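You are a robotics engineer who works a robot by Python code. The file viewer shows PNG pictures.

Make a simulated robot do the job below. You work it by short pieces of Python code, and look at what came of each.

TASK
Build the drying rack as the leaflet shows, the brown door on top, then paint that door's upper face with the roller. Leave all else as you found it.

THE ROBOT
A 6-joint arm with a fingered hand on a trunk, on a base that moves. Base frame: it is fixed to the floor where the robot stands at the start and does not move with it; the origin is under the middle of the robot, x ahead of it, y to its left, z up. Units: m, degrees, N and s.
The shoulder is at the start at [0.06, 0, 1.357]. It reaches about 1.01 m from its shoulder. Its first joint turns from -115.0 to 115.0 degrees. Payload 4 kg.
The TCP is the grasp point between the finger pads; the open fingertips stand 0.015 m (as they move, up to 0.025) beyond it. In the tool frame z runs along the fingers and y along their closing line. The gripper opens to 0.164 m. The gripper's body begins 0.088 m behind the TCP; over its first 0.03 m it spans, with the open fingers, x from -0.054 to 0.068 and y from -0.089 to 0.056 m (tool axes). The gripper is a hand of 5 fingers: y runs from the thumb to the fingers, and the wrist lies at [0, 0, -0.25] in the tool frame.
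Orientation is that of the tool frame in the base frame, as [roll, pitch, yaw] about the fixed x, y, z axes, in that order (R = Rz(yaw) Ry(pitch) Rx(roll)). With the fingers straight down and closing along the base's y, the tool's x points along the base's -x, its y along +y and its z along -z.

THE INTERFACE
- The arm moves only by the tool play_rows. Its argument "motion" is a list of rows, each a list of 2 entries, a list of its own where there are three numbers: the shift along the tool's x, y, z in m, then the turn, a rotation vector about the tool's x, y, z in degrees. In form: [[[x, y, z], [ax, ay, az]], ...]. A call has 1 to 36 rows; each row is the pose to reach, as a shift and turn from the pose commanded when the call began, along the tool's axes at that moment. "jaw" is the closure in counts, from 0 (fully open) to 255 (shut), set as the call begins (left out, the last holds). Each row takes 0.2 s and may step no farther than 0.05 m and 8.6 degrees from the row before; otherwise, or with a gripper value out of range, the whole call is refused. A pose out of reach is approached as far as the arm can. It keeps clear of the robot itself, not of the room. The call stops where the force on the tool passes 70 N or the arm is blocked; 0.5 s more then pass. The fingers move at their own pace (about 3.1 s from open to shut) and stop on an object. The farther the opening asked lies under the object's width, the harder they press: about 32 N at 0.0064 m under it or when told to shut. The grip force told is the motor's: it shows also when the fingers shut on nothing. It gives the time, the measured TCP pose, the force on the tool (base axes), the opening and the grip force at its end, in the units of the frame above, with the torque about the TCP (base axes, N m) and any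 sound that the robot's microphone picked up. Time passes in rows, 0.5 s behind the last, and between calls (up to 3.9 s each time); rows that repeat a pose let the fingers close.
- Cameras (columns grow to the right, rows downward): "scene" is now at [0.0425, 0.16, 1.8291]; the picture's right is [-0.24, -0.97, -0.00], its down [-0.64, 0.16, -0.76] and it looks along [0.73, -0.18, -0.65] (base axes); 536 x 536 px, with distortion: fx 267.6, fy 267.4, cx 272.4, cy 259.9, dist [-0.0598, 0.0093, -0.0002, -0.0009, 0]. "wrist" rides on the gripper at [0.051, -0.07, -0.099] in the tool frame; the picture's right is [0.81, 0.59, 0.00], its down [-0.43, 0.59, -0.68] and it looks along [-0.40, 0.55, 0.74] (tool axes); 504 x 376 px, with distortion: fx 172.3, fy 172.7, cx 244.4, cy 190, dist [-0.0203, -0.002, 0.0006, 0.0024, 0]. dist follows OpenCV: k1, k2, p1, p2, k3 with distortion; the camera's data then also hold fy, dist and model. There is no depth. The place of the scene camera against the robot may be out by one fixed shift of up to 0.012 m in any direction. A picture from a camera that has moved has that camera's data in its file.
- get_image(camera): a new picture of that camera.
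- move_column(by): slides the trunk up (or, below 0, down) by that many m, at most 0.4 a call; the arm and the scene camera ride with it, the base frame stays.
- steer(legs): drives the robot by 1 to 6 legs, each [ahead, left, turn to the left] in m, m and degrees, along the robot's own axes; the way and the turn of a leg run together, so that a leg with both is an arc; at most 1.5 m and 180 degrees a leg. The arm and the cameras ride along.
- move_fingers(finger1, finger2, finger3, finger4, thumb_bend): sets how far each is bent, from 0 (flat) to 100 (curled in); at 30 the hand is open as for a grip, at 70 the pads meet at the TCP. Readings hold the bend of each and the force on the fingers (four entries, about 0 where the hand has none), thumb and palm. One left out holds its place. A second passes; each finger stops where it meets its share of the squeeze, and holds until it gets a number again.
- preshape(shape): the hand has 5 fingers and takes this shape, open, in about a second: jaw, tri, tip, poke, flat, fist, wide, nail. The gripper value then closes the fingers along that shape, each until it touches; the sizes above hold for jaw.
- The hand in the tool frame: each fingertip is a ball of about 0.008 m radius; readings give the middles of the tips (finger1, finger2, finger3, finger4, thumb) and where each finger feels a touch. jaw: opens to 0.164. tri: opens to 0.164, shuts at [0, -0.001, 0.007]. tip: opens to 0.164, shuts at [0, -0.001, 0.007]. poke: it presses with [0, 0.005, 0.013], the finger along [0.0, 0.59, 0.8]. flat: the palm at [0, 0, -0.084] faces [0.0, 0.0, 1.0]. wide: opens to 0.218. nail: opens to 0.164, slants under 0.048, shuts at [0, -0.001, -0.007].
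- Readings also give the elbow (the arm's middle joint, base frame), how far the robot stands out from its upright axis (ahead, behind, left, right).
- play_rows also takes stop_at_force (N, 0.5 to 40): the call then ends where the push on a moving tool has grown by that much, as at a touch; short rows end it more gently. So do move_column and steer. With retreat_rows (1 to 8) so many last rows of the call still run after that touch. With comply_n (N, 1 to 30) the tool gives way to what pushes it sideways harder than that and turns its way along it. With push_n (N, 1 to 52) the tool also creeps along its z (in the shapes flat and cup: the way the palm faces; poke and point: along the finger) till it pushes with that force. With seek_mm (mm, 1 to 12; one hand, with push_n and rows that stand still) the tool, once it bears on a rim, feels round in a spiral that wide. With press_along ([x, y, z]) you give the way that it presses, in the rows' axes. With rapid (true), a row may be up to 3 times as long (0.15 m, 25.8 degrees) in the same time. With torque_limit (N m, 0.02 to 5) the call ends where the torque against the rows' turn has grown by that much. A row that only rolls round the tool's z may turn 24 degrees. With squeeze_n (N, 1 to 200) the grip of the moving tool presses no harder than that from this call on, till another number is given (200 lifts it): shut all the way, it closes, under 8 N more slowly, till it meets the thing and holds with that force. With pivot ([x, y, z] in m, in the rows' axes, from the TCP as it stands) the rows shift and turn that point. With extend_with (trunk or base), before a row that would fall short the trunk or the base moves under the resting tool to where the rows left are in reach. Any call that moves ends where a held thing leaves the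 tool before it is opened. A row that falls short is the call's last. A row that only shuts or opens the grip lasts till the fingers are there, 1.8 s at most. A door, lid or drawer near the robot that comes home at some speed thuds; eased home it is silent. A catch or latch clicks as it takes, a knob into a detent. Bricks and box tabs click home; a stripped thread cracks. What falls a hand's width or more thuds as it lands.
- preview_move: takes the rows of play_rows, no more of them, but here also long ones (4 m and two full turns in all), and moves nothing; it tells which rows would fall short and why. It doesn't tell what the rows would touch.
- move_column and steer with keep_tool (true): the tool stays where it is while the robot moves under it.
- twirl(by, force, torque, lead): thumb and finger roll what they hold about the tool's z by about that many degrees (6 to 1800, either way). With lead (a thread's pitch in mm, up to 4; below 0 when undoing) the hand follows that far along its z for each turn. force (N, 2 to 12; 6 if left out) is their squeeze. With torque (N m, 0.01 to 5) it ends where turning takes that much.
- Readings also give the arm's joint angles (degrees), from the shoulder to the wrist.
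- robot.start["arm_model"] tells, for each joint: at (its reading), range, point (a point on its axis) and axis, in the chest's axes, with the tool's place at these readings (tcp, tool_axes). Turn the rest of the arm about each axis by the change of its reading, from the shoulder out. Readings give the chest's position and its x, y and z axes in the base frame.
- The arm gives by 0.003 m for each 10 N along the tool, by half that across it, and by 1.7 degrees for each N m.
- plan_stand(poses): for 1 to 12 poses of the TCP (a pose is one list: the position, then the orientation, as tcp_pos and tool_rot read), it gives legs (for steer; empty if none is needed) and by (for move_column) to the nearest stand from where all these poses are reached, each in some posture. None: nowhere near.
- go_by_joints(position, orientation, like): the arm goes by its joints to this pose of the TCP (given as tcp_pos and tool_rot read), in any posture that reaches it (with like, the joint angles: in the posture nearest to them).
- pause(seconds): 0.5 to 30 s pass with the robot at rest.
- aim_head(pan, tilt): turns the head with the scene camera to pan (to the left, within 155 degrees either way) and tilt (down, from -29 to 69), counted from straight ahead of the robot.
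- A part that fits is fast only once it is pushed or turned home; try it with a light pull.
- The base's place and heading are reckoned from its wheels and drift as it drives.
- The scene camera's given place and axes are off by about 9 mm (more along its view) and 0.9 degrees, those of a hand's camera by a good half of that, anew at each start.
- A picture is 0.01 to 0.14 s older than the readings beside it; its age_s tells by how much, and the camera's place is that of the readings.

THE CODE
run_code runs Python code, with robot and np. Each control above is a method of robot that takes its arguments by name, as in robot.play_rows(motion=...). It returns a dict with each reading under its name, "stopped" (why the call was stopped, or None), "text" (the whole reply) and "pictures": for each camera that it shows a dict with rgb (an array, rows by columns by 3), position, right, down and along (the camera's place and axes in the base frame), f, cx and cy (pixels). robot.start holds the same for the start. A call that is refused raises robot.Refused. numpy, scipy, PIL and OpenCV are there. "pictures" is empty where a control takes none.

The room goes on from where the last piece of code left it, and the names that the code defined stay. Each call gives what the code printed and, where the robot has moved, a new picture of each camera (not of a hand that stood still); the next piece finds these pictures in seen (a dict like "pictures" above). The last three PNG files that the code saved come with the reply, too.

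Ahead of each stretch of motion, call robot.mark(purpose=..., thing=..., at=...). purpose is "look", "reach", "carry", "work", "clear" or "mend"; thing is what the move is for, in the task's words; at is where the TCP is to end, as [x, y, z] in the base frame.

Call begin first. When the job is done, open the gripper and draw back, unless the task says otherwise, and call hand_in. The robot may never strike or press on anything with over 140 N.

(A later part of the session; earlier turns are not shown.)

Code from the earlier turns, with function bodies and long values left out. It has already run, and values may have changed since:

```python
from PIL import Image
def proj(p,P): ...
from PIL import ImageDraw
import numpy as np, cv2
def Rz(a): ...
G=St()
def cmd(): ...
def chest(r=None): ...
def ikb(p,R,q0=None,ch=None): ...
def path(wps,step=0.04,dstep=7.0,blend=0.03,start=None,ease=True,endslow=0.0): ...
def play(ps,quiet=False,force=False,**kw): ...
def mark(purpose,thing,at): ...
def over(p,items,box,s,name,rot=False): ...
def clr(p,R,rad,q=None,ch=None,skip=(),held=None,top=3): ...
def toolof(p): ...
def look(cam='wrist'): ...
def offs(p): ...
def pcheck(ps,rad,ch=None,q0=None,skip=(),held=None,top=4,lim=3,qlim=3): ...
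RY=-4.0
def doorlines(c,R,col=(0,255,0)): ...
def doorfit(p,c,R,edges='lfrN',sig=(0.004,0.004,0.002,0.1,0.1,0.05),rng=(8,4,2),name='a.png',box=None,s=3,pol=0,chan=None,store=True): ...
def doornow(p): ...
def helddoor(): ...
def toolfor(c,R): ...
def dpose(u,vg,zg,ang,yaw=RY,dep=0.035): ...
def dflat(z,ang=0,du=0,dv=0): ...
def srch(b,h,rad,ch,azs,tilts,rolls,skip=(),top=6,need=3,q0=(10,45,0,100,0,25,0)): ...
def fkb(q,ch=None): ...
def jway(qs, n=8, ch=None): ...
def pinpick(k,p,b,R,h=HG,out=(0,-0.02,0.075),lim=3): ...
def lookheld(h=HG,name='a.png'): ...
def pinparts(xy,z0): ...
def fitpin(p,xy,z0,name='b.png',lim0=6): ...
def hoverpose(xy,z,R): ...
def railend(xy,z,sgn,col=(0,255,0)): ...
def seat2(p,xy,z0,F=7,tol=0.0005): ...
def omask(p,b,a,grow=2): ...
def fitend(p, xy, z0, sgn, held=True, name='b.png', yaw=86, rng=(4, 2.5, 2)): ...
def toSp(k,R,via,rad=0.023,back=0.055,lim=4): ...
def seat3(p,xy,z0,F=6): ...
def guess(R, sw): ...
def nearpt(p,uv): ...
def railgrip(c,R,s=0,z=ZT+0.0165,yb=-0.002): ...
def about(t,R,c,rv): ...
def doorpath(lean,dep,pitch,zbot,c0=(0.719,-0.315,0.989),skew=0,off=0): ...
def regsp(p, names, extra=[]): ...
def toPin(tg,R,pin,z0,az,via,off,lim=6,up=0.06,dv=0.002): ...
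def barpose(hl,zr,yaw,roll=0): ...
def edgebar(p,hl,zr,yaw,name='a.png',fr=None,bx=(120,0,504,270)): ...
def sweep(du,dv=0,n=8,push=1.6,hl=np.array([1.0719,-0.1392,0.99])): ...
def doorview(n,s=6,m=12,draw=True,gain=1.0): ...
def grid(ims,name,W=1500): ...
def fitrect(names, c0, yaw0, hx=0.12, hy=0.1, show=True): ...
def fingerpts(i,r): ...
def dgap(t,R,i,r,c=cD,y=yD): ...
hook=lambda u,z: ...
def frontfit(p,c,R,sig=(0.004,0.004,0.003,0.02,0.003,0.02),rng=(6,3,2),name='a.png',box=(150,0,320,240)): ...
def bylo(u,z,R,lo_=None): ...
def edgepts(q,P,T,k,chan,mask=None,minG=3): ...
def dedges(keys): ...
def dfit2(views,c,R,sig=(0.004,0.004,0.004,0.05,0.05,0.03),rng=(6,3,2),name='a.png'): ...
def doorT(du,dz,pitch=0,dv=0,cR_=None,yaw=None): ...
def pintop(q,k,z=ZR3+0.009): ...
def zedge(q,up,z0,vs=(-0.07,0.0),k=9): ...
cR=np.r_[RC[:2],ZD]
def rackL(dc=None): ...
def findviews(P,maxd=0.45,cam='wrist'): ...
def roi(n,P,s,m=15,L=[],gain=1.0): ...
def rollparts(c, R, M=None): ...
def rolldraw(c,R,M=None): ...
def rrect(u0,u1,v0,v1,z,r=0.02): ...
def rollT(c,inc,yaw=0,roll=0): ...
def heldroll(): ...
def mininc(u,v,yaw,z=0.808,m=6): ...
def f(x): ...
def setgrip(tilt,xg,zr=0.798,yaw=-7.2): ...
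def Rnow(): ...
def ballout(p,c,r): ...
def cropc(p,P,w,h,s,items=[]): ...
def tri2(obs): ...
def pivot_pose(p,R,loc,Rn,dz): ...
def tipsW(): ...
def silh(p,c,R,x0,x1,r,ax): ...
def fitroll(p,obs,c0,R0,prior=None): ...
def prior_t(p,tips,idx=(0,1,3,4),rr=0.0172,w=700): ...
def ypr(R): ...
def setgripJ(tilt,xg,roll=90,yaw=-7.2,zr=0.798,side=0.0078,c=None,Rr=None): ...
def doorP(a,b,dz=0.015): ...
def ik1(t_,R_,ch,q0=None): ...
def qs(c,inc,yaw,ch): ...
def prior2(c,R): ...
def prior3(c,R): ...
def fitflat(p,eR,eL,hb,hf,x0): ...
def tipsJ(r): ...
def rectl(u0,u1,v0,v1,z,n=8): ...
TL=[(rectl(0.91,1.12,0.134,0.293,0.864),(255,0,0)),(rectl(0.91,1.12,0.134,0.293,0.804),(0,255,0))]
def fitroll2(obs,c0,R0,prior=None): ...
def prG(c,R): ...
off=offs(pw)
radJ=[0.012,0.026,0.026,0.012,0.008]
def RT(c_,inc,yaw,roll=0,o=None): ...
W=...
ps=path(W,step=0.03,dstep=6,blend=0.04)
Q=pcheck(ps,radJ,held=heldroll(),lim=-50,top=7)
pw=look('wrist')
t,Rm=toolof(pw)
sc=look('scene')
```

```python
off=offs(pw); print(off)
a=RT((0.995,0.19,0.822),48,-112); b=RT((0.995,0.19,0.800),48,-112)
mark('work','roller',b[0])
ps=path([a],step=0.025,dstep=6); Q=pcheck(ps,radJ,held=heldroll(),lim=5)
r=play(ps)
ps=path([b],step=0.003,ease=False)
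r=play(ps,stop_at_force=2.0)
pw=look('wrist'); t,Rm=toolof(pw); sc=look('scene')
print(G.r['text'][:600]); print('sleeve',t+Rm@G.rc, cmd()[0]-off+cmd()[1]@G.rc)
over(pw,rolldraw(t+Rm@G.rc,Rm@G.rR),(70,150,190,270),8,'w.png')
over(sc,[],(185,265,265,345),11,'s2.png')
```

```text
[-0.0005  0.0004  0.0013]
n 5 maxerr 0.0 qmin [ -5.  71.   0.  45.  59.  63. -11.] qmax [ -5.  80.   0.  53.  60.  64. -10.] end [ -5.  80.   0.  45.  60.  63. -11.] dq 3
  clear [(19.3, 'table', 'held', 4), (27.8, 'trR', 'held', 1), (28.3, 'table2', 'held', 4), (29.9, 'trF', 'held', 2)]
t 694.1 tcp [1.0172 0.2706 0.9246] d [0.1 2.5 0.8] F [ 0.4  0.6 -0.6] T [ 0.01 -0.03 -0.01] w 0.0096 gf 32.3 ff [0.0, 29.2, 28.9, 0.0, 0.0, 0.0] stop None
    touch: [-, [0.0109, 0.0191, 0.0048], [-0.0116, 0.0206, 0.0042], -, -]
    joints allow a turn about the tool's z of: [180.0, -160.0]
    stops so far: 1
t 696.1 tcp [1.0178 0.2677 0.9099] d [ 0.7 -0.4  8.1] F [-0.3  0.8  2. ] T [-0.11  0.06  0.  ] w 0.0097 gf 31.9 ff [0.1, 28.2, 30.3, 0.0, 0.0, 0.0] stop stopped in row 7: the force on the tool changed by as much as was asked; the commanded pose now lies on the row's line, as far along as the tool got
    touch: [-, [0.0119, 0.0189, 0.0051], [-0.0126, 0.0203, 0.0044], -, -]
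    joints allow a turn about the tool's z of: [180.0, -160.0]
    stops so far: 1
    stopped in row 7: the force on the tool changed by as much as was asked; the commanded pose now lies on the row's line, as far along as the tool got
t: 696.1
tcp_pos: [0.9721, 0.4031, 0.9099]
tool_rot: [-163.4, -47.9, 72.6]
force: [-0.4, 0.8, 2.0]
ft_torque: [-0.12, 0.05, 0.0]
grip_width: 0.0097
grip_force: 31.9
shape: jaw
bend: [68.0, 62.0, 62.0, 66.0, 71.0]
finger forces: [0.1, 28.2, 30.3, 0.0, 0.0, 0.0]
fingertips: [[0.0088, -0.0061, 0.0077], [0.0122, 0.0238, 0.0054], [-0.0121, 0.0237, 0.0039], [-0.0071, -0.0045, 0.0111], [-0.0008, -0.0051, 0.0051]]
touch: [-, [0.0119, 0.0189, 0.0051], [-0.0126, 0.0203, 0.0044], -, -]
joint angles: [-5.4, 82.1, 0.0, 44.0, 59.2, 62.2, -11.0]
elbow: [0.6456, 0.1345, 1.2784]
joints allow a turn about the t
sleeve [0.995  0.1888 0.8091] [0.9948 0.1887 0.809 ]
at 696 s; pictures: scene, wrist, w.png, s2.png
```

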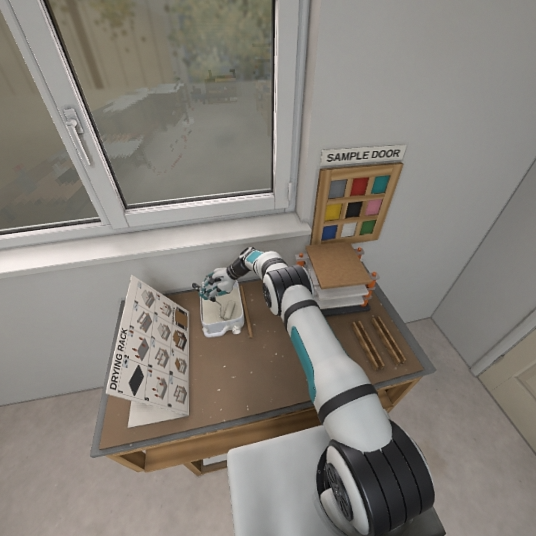

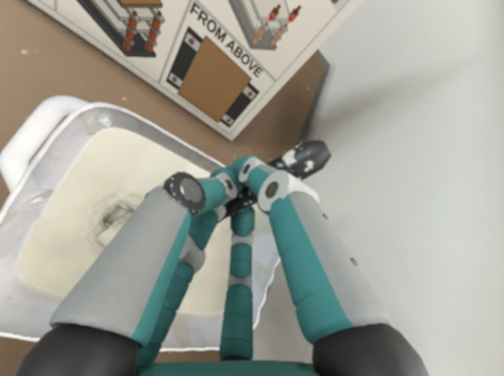

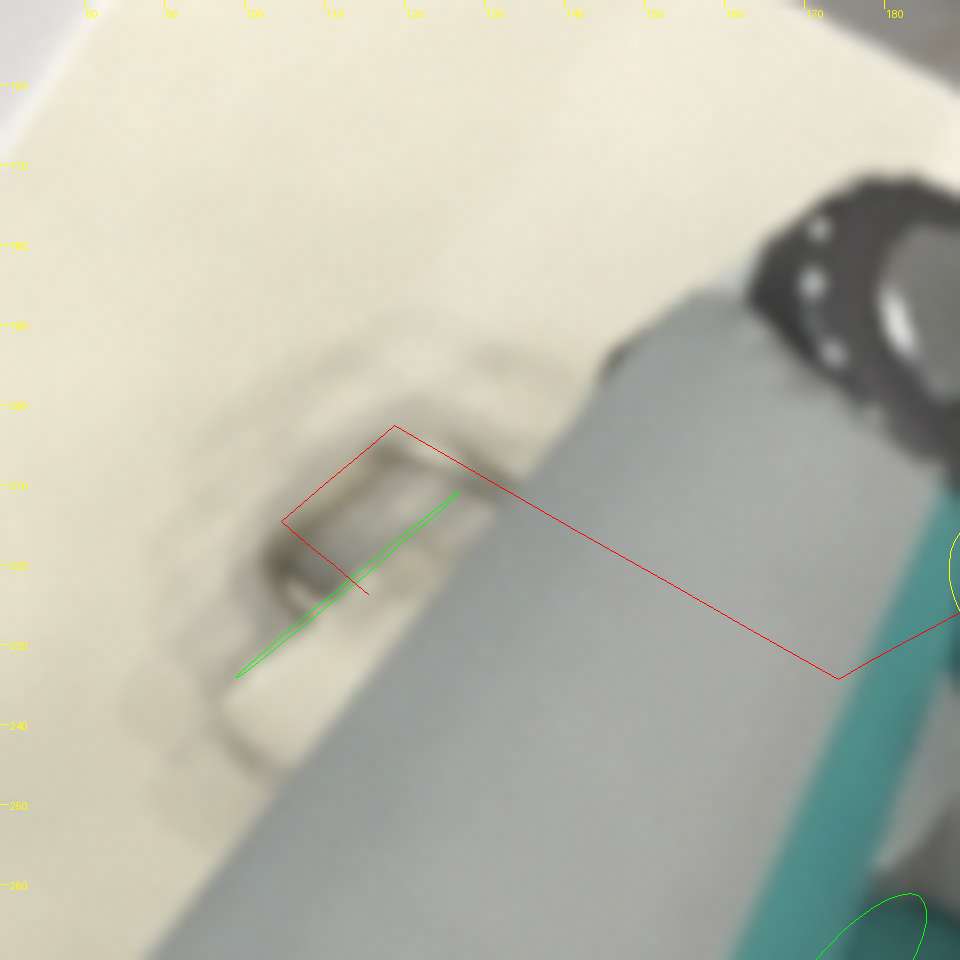

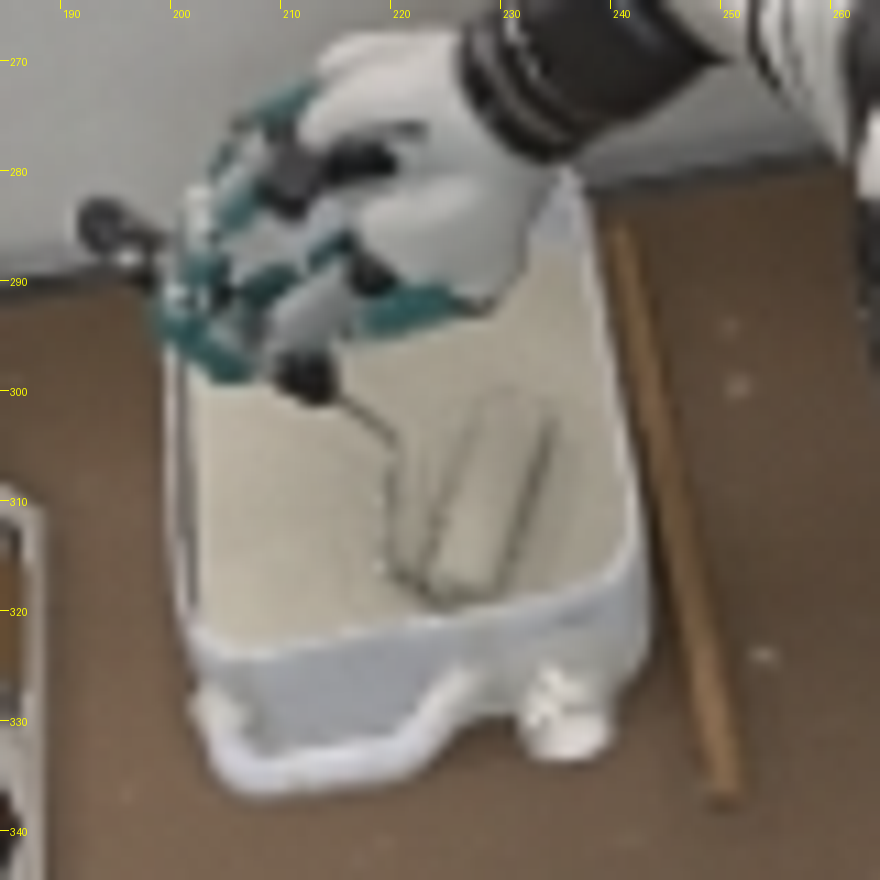

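```python
p,R=cmd(); dr=np.array([np.cos(np.radians(-112)),np.sin(np.radians(-112)),0])
p0=p+[0,0,0.0005]
S=[0.007,0.013,0.009,-0.003,-0.016,-0.026,-0.022,-0.008,0.005,0.013,0.009,-0.003,-0.016,-0.026,-0.022,-0.010,-0.002]
ps=[(p0+s*dr,R) for s in S]
Q=pcheck(ps,radJ,held=heldroll(),lim=4,skip=('table','table2'))
r=play(ps)
pw=look('wrist'); over(pw,[],(70,150,190,270),6,'w1.png')
p,R=cmd()
ps=[(p+[0,0,dz],R) for dz in (0.006,0.016,0.028,0.038,0.044,0.046,0.046,0.046)]
r=play(ps)
pw=look('wrist'); t,Rm=toolof(pw); sc=look('scene')
over(pw,rolldraw(t+Rm@G.rc,Rm@G.rR),(70,150,190,270),6,'w.png')
over(sc,[],(185,255,265,345),11,'s2.png')
```

```text
n 17 maxerr 0.0 qmin [ -7.  81.   0.  36.  58.  62. -13.] qmax [-4. 86.  0. 47. 59. 63. -6.] end [ -5.  83.   0.  43.  59.  62. -10.] dq 4
  clear [(13.0, 'trL', 'held', 5), (17.5, 'trR', 'held', 1), (25.4, 'trF', 'held', 1), (38.3, 'stripL', 'held', 1)]
t 699.9 tcp [1.018  0.2696 0.9092] d [-0.5  0.  -1.2] F [-0.1  0.6  1.8] T [-0.12  0.05 -0.01] w 0.0097 gf 31.6 ff [0.1, 28.4, 29.8, 0.1, 0.1, 0.0] stop None
    touch: [-, [0.0121, 0.0185, 0.0056], [-0.012, 0.0201, 0.0042], -, -]
    joints allow a turn about the tool's z of: [180.0, -160.0]
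    stops so far: 1
t 701.5 tcp [1.0173 0.2699 0.957 ] d [-1.3  0.3  0.6] F [-0.   1.3 -0.8] T [-0.01  0.02 -0.01] w 0.0096 gf 31.7 ff [0.0, 28.4, 29.5, 0.0, 0.1, 0.0] stop None
    mean force: [-0.51, -0.15, -0.92]
    touch: [-, [0.0127, 0.0185, 0.0052], [-0.0115, 0.02, 0.0036], -, -]
    joints allow a turn about the tool's z of: [180.0, -160.0]
    stops so far: 1
at 702 s; pictures: scene, wrist, w1.png, w.png, s2.png
```

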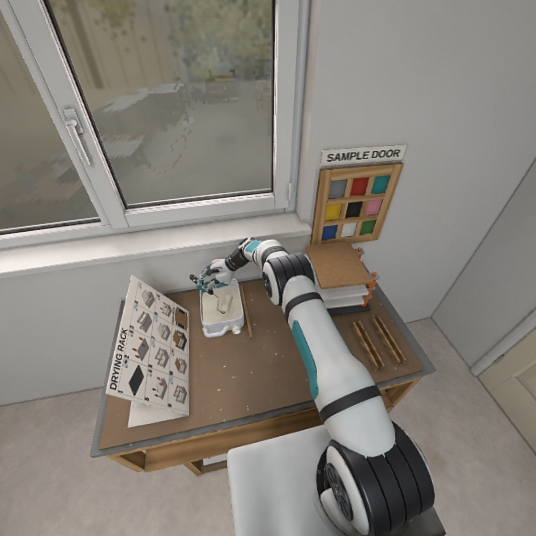

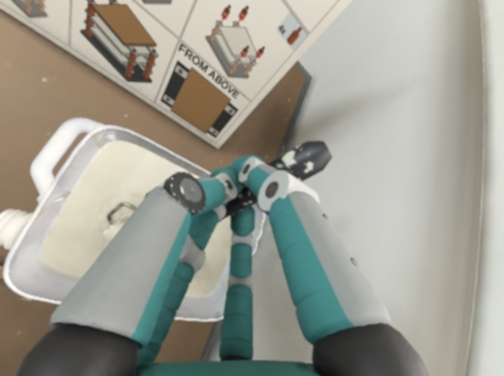

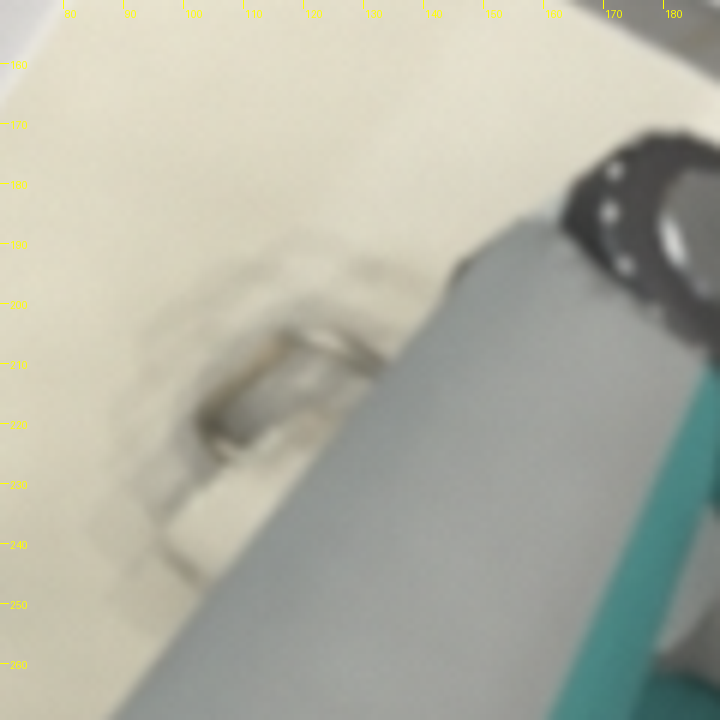

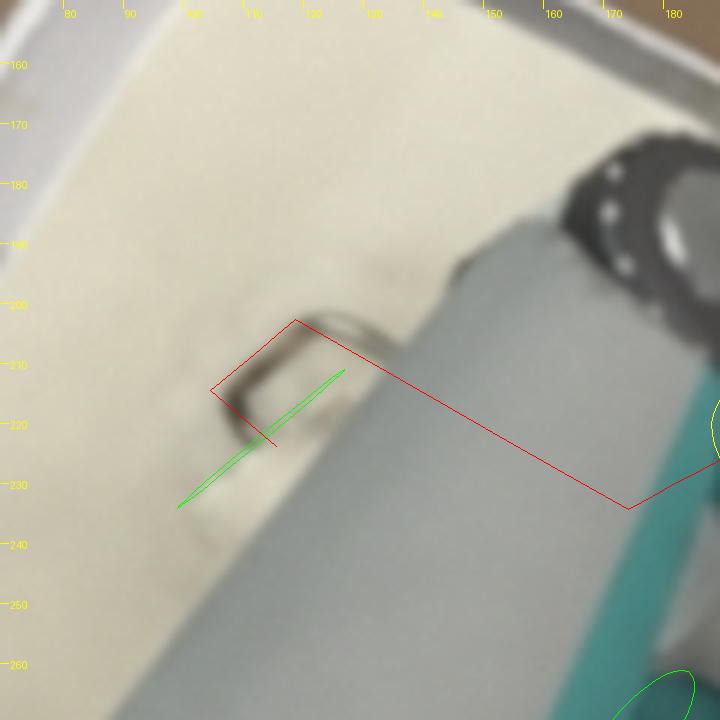

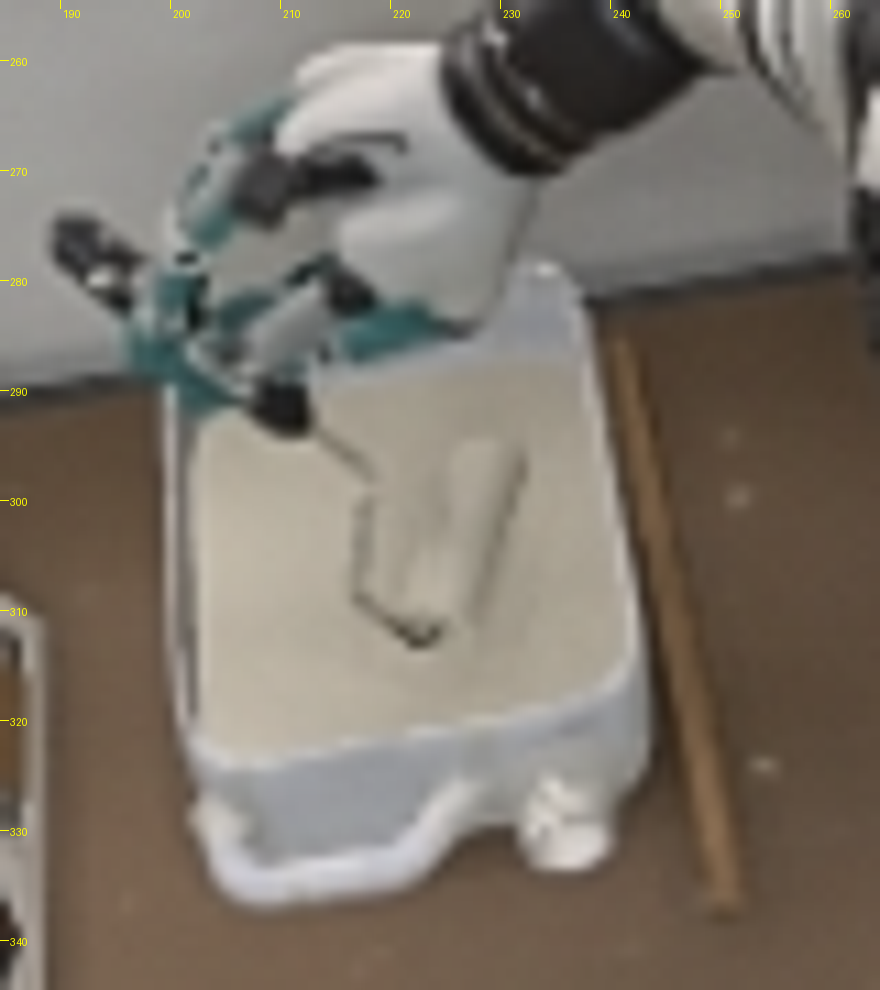

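```python
cD=cR+Rz(RY)@[0.002,-0.002,0]
def doorP(a,b,dz=0.015): return cD+Rz(RY)@[a,b,0]+[0,0,dz]
def doorO(z=0):
    P=[doorP(a,b,z) for a,b in ((-.12,-.1),(.12,-.1),(.12,.1),(-.12,.1),(-.12,-.1))]
    return np.concatenate([np.linspace(a,b,8) for a,b in zip(P[:-1],P[1:])])
over(sc,[(doorO(),(0,255,0))],(295,232,385,312),11,'s.png')
p,R=cmd(); print(p-off+R@G.rc)
W=[RT((0.995,0.185,0.93),42,-108,0),RT((0.975,0.10,1.03),25,-80,3),RT((0.95,-0.05,1.085),12,-35,2),RT(doorP(-0.085,0.066,0.06),9,RY-2,0),RT(doorP(-0.085,0.066,0.027),9,RY,0)]
ps=path(W,step=0.03,dstep=5.5,blend=0.04)
Q=pcheck(ps,radJ,held=heldroll(),lim=-50,top=7)
for b in (0.066,0,-0.066):
    print(b,[qs(doorP(a,b,0.007),inc,RY,chest()) for a,inc in ((-0.122,9),(0,9),(0.122,9),(0.122,7),(0.122,6),(0.122,5))])
```

```text
[0.9956 0.1905 0.8555]
n 27 maxerr 12.1 qmin [ -8.  30.   0.  47. -21.  55. -88.] qmax [ 15.  75.   0. 102.  57.  81.  -2.] end [ 15.  32.   0. 102. -21.  55. -88.] dq 5
  clear [(13.3, 'brown', 'held', 26), (26.2, 'NL3', 'held', 26), (28.3, 'railN3', 'held', 26), (30.7, 'trF', 'held', 0), (30.9, 'trR', 'held', 0), (44.0, 'sill', 'prox1', 1), (62.6, 'table', 'held', 0)]
Traceback (most recent call last):
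  File "code323", line 10, in <module>
    Q=pcheck(ps,radJ,held=heldroll(),lim=-50,top=7)
  File "code44", line 10, in pcheck
    assert o[0][0]>=lim and E.max()<2 and min(qmargin(q) for q in Q)>=qlim,'path not clear'
           ^^^^^^^^^^^^^^^^^^^^^^^^^^^^^^^^^^^^^^^^^^^^^^^^^^^^^^^^^^^^^^^
AssertionError: path not clear
at 702 s; pictures: s.png
```

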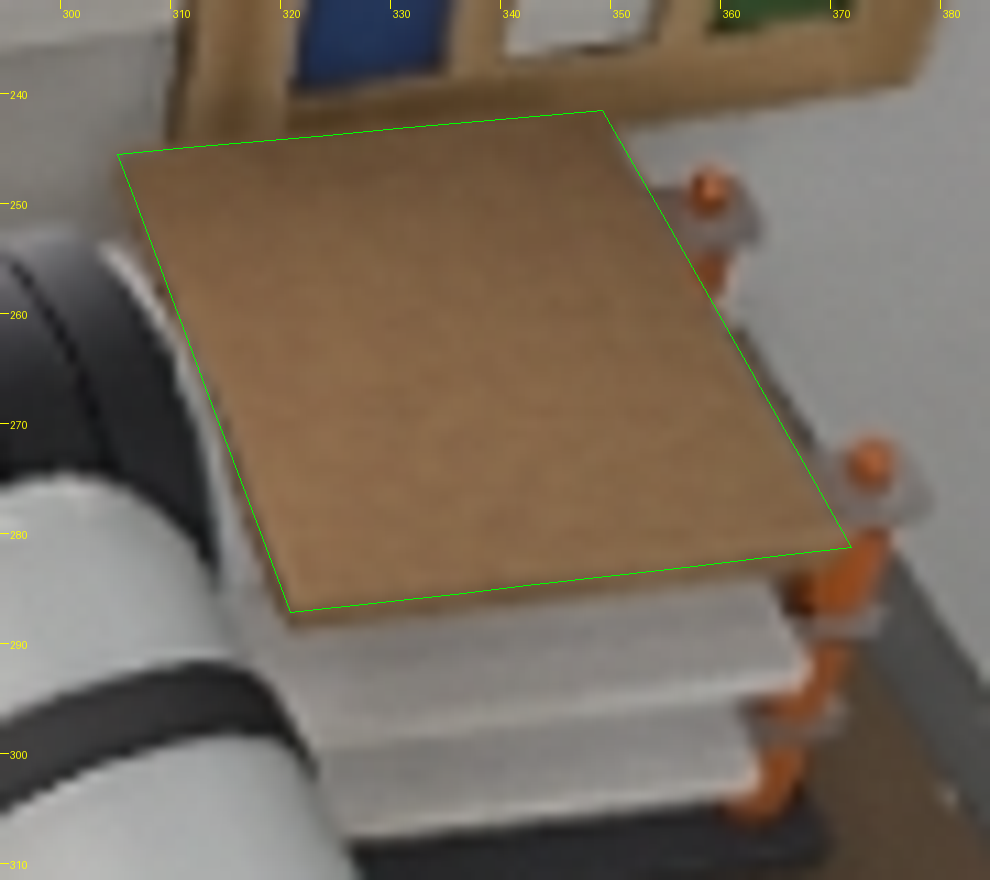

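```python
W=[RT((0.99,0.185,0.93),42,-112,0),RT((0.955,0.10,1.025),22,-92,4),RT((0.92,-0.05,1.08),8,-45,5),RT(doorP(-0.085,0.066,0.058),8,RY-4,1),RT(doorP(-0.085,0.066,0.027),9,RY,0)]
ps=path(W,step=0.03,dstep=5.5,blend=0.04)
Q=pcheck(ps,radJ,held=heldroll(),lim=-50,top=7)
print(np.array([p_-off+R_@G.rc for p_,R_ in ps]).round(3)[::2])
for b in (0.066,0,-0.066):
    print(b,[qs(doorP(a,b,0.007),inc,RY,chest()) for a,inc in ((-0.122,9),(0,9),(0.122,9),(0.122,7),(0.122,6),(0.122,5))])
```

```text
n 27 maxerr 0.0 qmin [ -8.  29.   0.  49. -21.  55. -88.] qmax [ 15.  75.   0. 102.  58.  75.   1.] end [ 15.  32.   0. 102. -21.  55. -88.] dq 6
  clear [(13.3, 'brown', 'held', 26), (26.2, 'NL3', 'held', 26), (28.3, 'railN3', 'held', 26), (30.3, 'trF', 'held', 0), (30.6, 'trR', 'held', 0), (44.2, 'sill', 'prox1', 1), (62.5, 'table', 'held', 0)]
[[ 0.995  0.19   0.865]
 [ 0.989  0.181  0.918]
 [ 0.977  0.153  0.962]
 [ 0.963  0.119  1.   ]
 [ 0.953  0.084  1.028]
 [ 0.947  0.046  1.041]
 [ 0.941  0.012  1.053]
 [ 0.933 -0.019  1.066]
 [ 0.924 -0.047  1.076]
 [ 0.922 -0.083  1.076]
 [ 0.921 -0.122  1.071]
 [ 0.917 -0.159  1.065]
 [ 0.911 -0.19   1.052]
 [ 0.909 -0.195  1.028]]
0.066 ['109/49/-85', '82/60/-88', '37/80/-94', '43/76/-92', '45/74/-92', '47/71/-91']
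0 ['106/48/-92', '78/60/-94', 'X4131', '35/78/-98', '38/75/-98', '41/73/-97']
-0.066 ['101/48/-98', '73/61/-100', 'X12737', 'X4530', 'X523', '28/77/-103']
at 702 s; pictures: none, as the robot has not moved
```

```python
mark('carry','roller',W[-1][0])
r=play(ps)
pw=look('wrist'); t,Rm=toolof(pw); sc=look('scene')
print(t+Rm@G.rc,doorP(-0.085,0.066,0.027),offs(pw))
over(pw,rolldraw(t+Rm@G.rc,Rm@G.rR)+[(doorO(),(0,255,255))],(0,60,340,376),3,'w.png')
over(sc,rolldraw(t+Rm@G.rc,Rm@G.rR)+[(doorO(),(0,255,255))],(285,225,385,330),9,'s.png')
```

```text
t 707.8 tcp [ 0.782  -0.1947  1.0517] d [-0.8 -0.9 -5.5] F [-0.3  0.1 -0.2] T [-0.06  0.04 -0.01] w 0.0096 gf 31.5 ff [0.0, 28.5, 29.1, 0.1, 0.1, 0.1] stop None
    touch: [-, [0.0115, 0.0188, 0.0052], [-0.012, 0.0204, 0.0038], -, -]
    joints allow a turn about the tool's z of: [260.0, -80.0]
    stops so far: 1
[ 0.9081 -0.1949  1.0239] [ 0.9094 -0.1949  1.0285] [0.001  0.0009 0.0068]
at 708 s; pictures: scene, wrist, w.png, s.png
```

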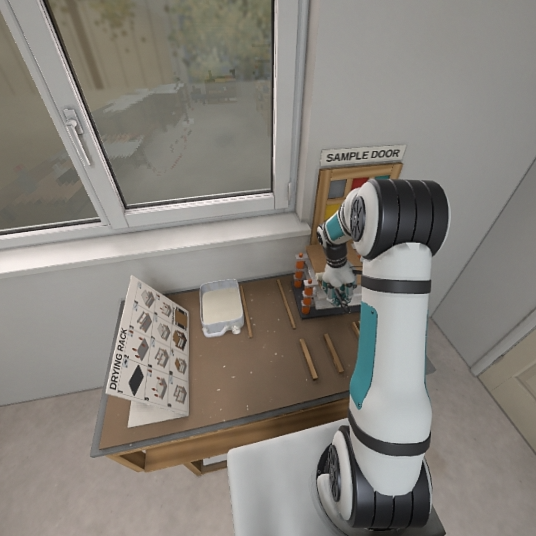

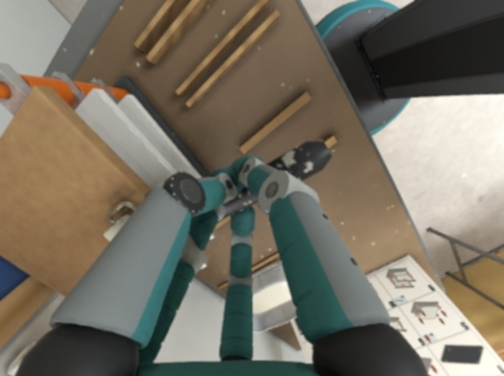

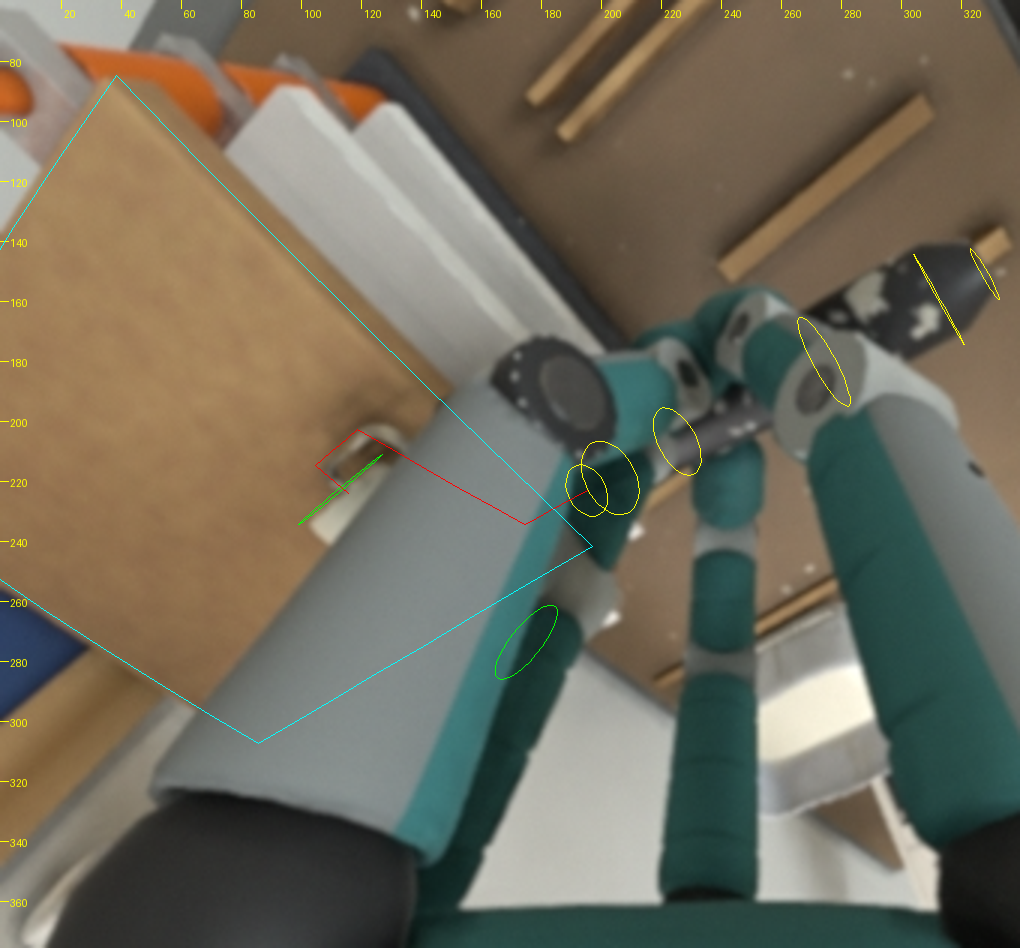

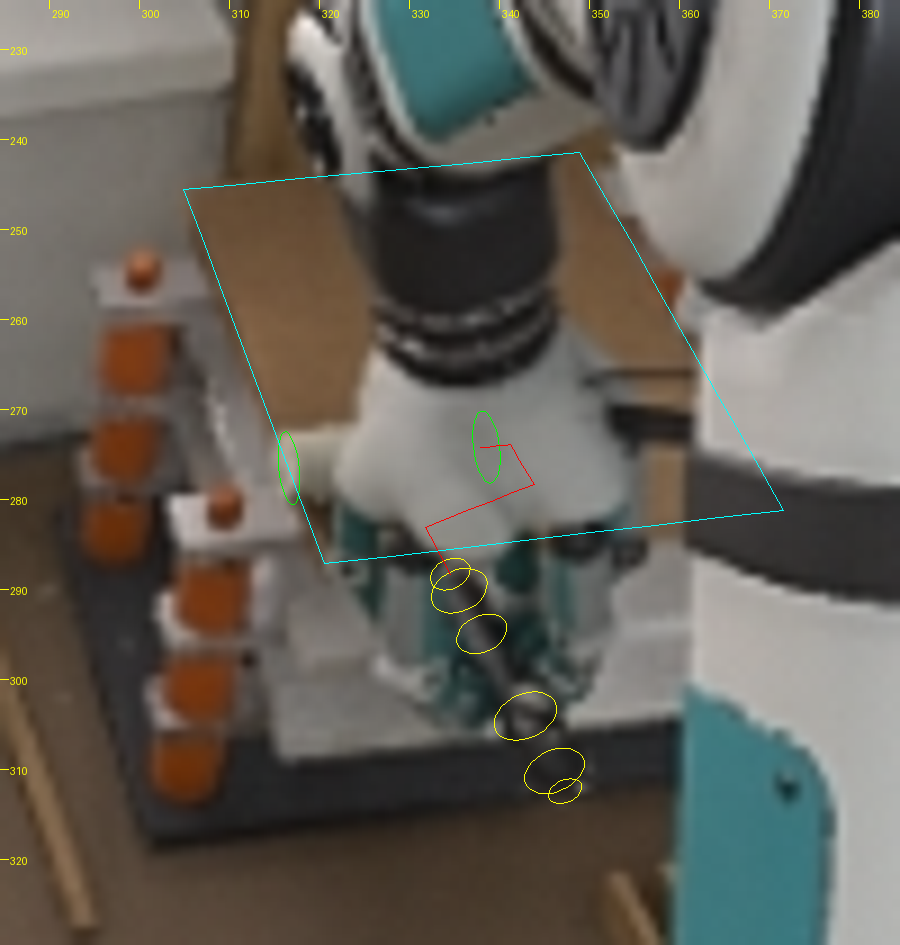

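```python
print(chest()[0],G.r['joint angles'])
p,R=cmd()
mark('work','brown door',p-[0,0,0.02])
ps=[(p-[0,0,0.002*k],R) for k in range(1,13)]
r=play(ps,stop_at_force=2.0)
pw=look('wrist'); t,Rm=toolof(pw); sc=look('scene')
print(chest()[0],'sleeve over door',(t+Rm@G.rc-doorP(0,0))@Rz(RY),'cmd',(cmd()[0]+cmd()[1]@G.rc-doorP(0,0))@Rz(RY))
over(pw,rolldraw(t+Rm@G.rc,Rm@G.rR)+[(doorO(),(0,255,255))],(60,150,180,270),8,'w.png')
over(sc,rolldraw(t+Rm@G.rc,Rm@G.rR)+[(doorO(),(0,255,255))],(295,250,345,300),14,'s.png')
```

```text
[0.2505 0.0021 1.2698] [15.2, 31.9, 0.0, 102.9, -20.4, 53.5, -87.4]
t 710.5 tcp [ 0.7839 -0.1945  1.0389] d [ 1.1 -0.7  5.7] F [-0.  -0.3  1.3] T [-0.03 -0.18 -0.01] w 0.0097 gf 31.7 ff [0.0, 27.9, 29.6, 0.0, 0.0, 0.0] stop stopped in row 9: the force on the tool changed by as much as was asked; the commanded pose now lies on the row's line, as far along as the tool got
    touch: [-, [0.0123, 0.0192, 0.0054], [-0.0113, 0.0196, 0.0047], -, -]
    joints allow a turn about the tool's z of: [260.0, -80.0]
    stops so far: 1
    stopped in row 9: the force on the tool changed by as much as was asked; the commanded pose now lies on the row's line, as far along as the tool got
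[0.2503 0.0021 1.2698] sleeve over door [-0.0839  0.0664 -0.0044] cmd [-0.084   0.0661 -0.0032]
at 711 s; pictures: scene, wrist, w.png, s.png
```

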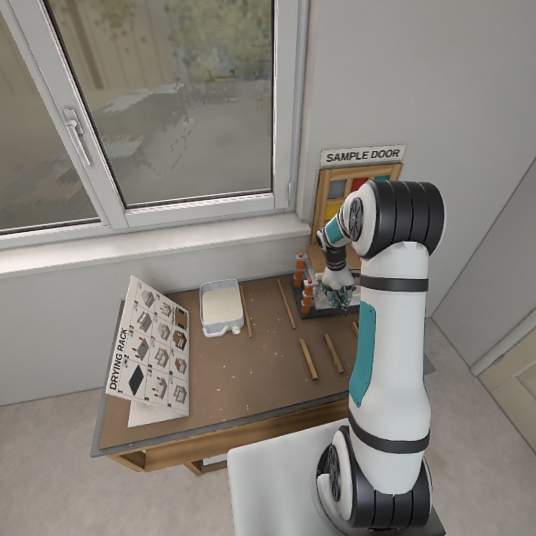

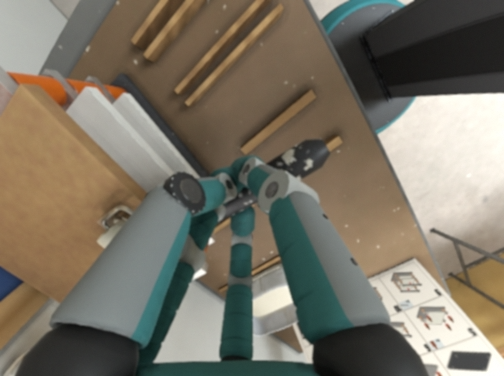

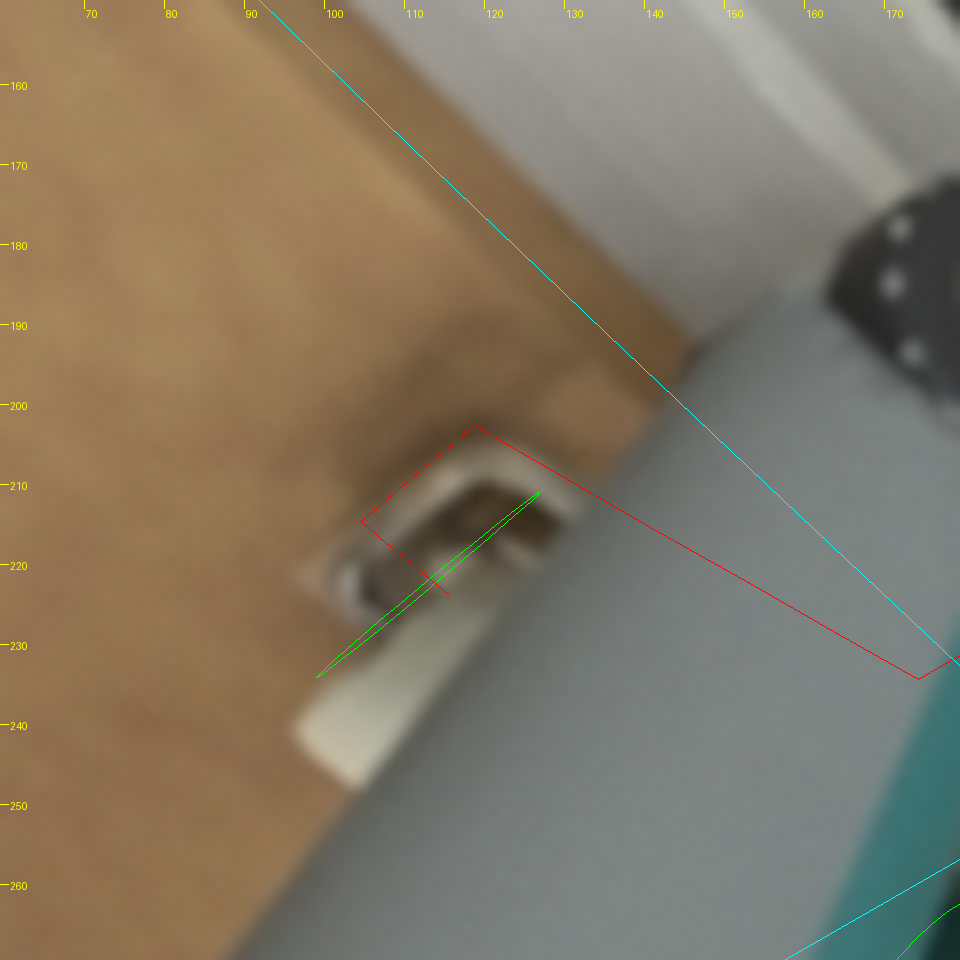

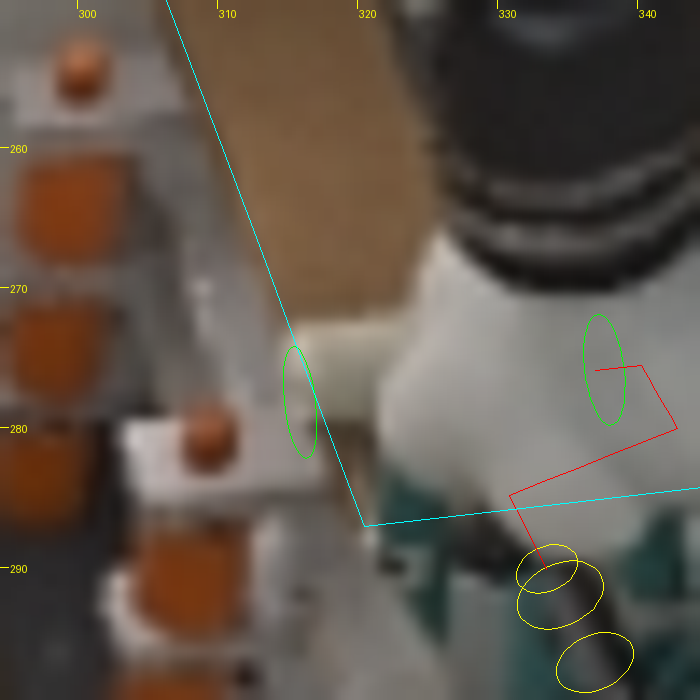

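```python
def stroke(a0,a1,b,dz,inc0,inc1,step=0.02,roll=0,yaw=RY):
    L=abs(a1-a0); n=max(2,int(np.ceil(L/step*1.25)))
    s=np.arange(1,n+1)/n; k=min(0.5,2.0/n)
    # trapezoid speed profile
    tt=np.linspace(0,1,201); v=np.minimum(1,np.minimum(tt,1-tt)/k+0.15); x=np.r_[0,np.cumsum((v[1:]+v[:-1])/2)]; x/=x[-1]
    s=np.interp(s,tt,x)
    return [rollT(doorP(a0+(a1-a0)*q,b,0.015+dz),inc0+(inc1-inc0)*q,yaw,roll) for q in s]
DZ=-0.0045
ps=stroke(-0.084,-0.119,0.066,DZ,9,9,0.014)+stroke(-0.119,0.123,0.066,DZ,9,8)
Q=pcheck(ps,radJ,held=heldroll(),lim=5,skip=('brown',),qlim=1.5)
mark('work','brown door',ps[-1][0])
r=play(ps)
pw=look('wrist'); t,Rm=toolof(pw); sc=look('scene')
print('sleeve over door',(t+Rm@G.rc-doorP(0,0))@Rz(RY))
over(pw,[(doorO(),(0,255,255))],(0,0,504,376),2,'w.png')
over(sc,[(doorO(),(0,255,255))],(285,215,385,310),10,'s.png')
```

```text
n 20 maxerr 0.0 qmin [ 12.  30.   0.  40. -22.  50. -94.] qmax [ 16.  68.   0. 109. -16.  79. -86.] end [ 12.  68.   0.  40. -16.  79. -94.] dq 7
  clear [(10.5, 'railF3', 'held', 15), (10.5, 'railN3', 'held', 0), (13.7, 'NL3', 'held', 6), (16.0, 'FL3', 'held', 15)]
t 715.4 tcp [ 0.9924 -0.2082  1.0341] d [ 2.1  0.5 -3.1] F [0.1 1.7 0.6] T [ 0.02 -0.22  0.09] w 0.0097 gf 32.3 ff [0.1, 26.9, 31.4, 0.0, 0.0, 0.0] stop None
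    touch: [-, [0.0126, 0.0198, 0.0045], [-0.0106, 0.02, 0.0045], -, -]
    joints allow a turn about the tool's z of: [260.0, -70.0]
    stops so far: 1
sleeve over door [ 0.1238  0.0656 -0.0093]
at 716 s; pictures: scene, wrist, w.png, s.png
```

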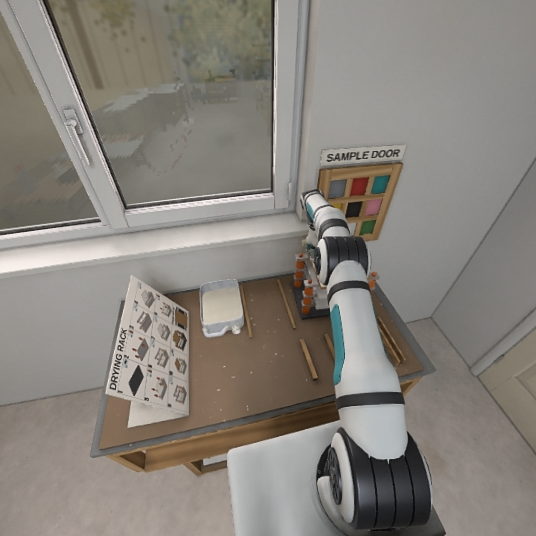

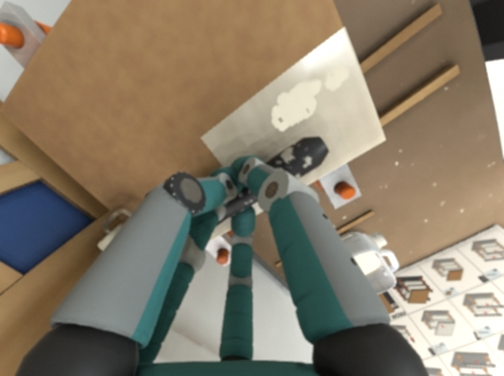

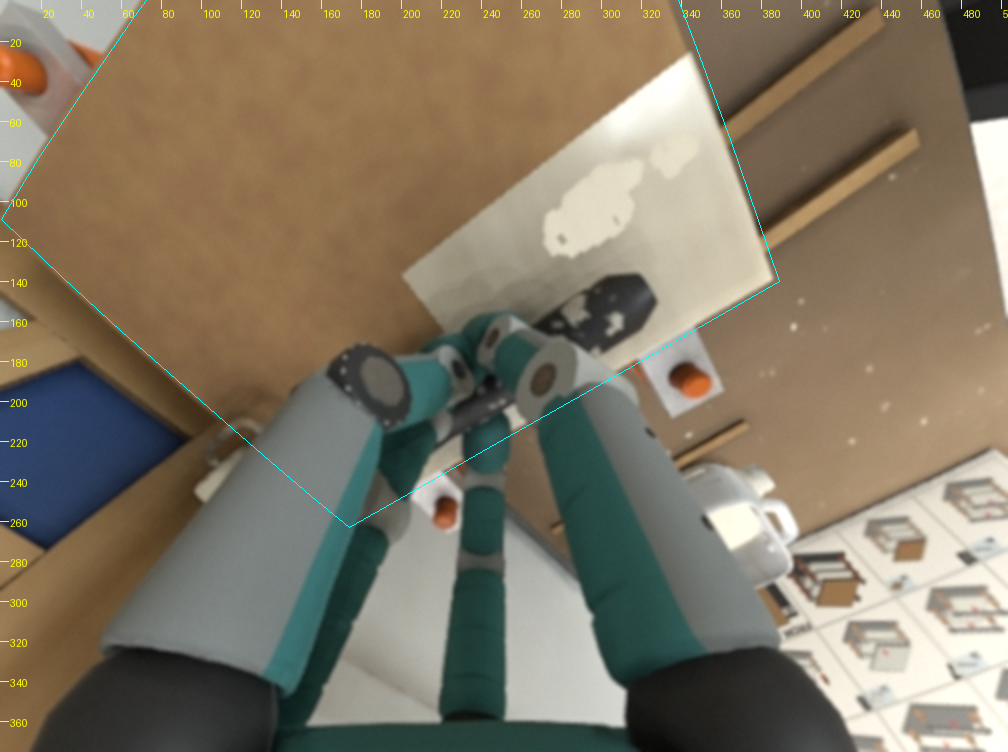

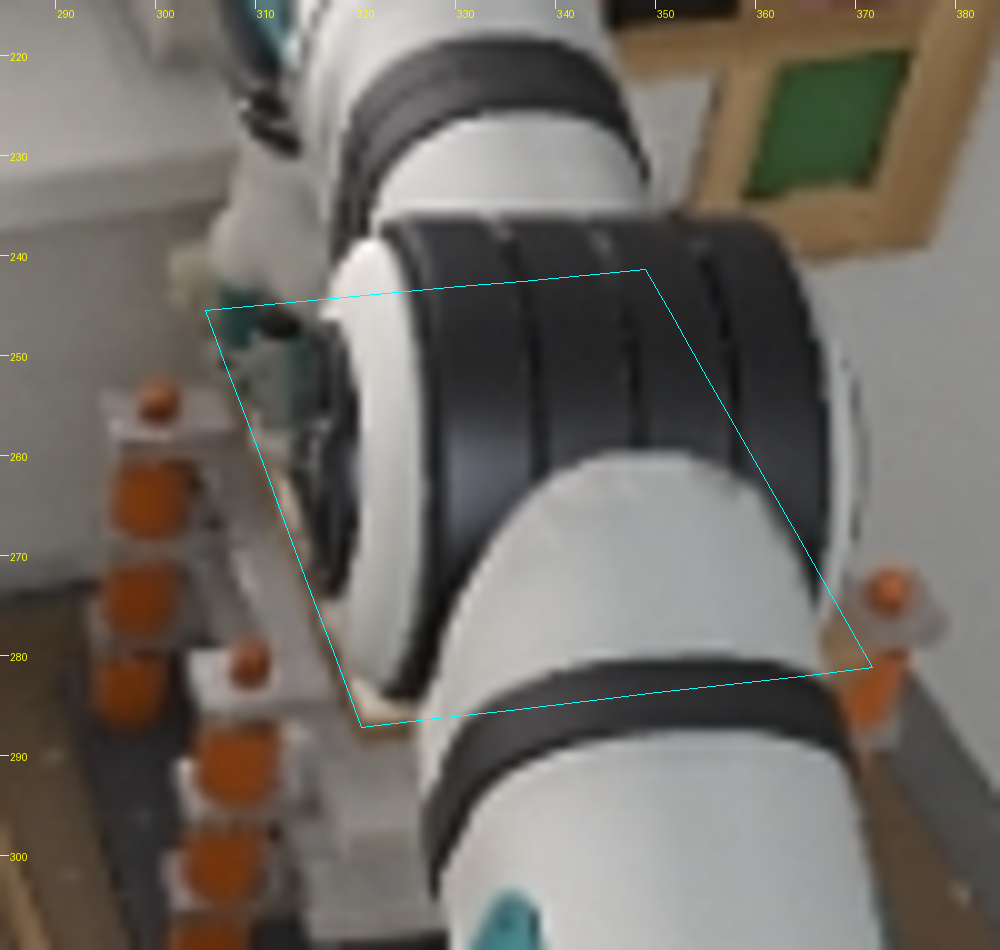

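```python
import cv2
def dortho(p,name=None,s=3200,m=0.02,z=0,marks=[]):
    A=np.arange(0.12+m,-0.12-m,-1/s); B=np.arange(0.1+m,-0.1-m,-1/s)
    aa,bb=np.meshgrid(A,B,indexing='ij')
    P=cD+np.stack([aa,bb,np.full_like(aa,z)],-1).reshape(-1,3)@Rz(RY).T
    uv=proj(p,P).astype(np.float32).reshape(len(A),len(B),2)
    im=Image.fromarray(cv2.remap(p['rgb'],uv[...,0],uv[...,1],cv2.INTER_CUBIC)); d=ImageDraw.Draw(im)
    X=lambda a,b:((0.1+m-b)*s,(0.12+m-a)*s)
    for a in np.arange(-0.12,0.121,0.02):
        d.line([X(a,0.1+m),X(a,0.1+m-0.005)],fill=(255,255,0)); d.text((X(a,0.1+m-0.006)[0],X(a,0)[1]-5),'%.0f'%(a*1000),fill=(255,255,0))
    for b in np.arange(-0.1,0.101,0.02):
        d.line([X(0.12+m,b),X(0.12+m-0.005,b)],fill=(255,255,0)); d.text((X(0,b)[0]-8,18),'%.0f'%(b*1000),fill=(255,255,0))
    for a in (-.12,.12):
        for b in (-.1,.1):
            x,y=X(a,b); d.line([x-12,y,x+12,y],fill=(0,255,255)); d.line([x,y-12,x,y+12],fill=(0,255,255))
    if name: im.save(name)
    return im
dortho(pw,'o.png')
over(pw,rolldraw(t+Rm@G.rc,Rm@G.rR),(60,170,180,290),8,'w.png')
print(G.r['fingertips'],G.r['force'],G.r['ft_torque'])
```

```text
[[0.0088, -0.0061, 0.0077], [0.0118, 0.0225, 0.0048], [-0.0111, 0.0241, 0.0038], [-0.0071, -0.0045, 0.0111], [-0.0008, -0.0051, 0.0051]] [-0.1, 1.7, 0.6] [0.05, -0.22, 0.09]
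at 716 s; pictures: o.png, w.png
```

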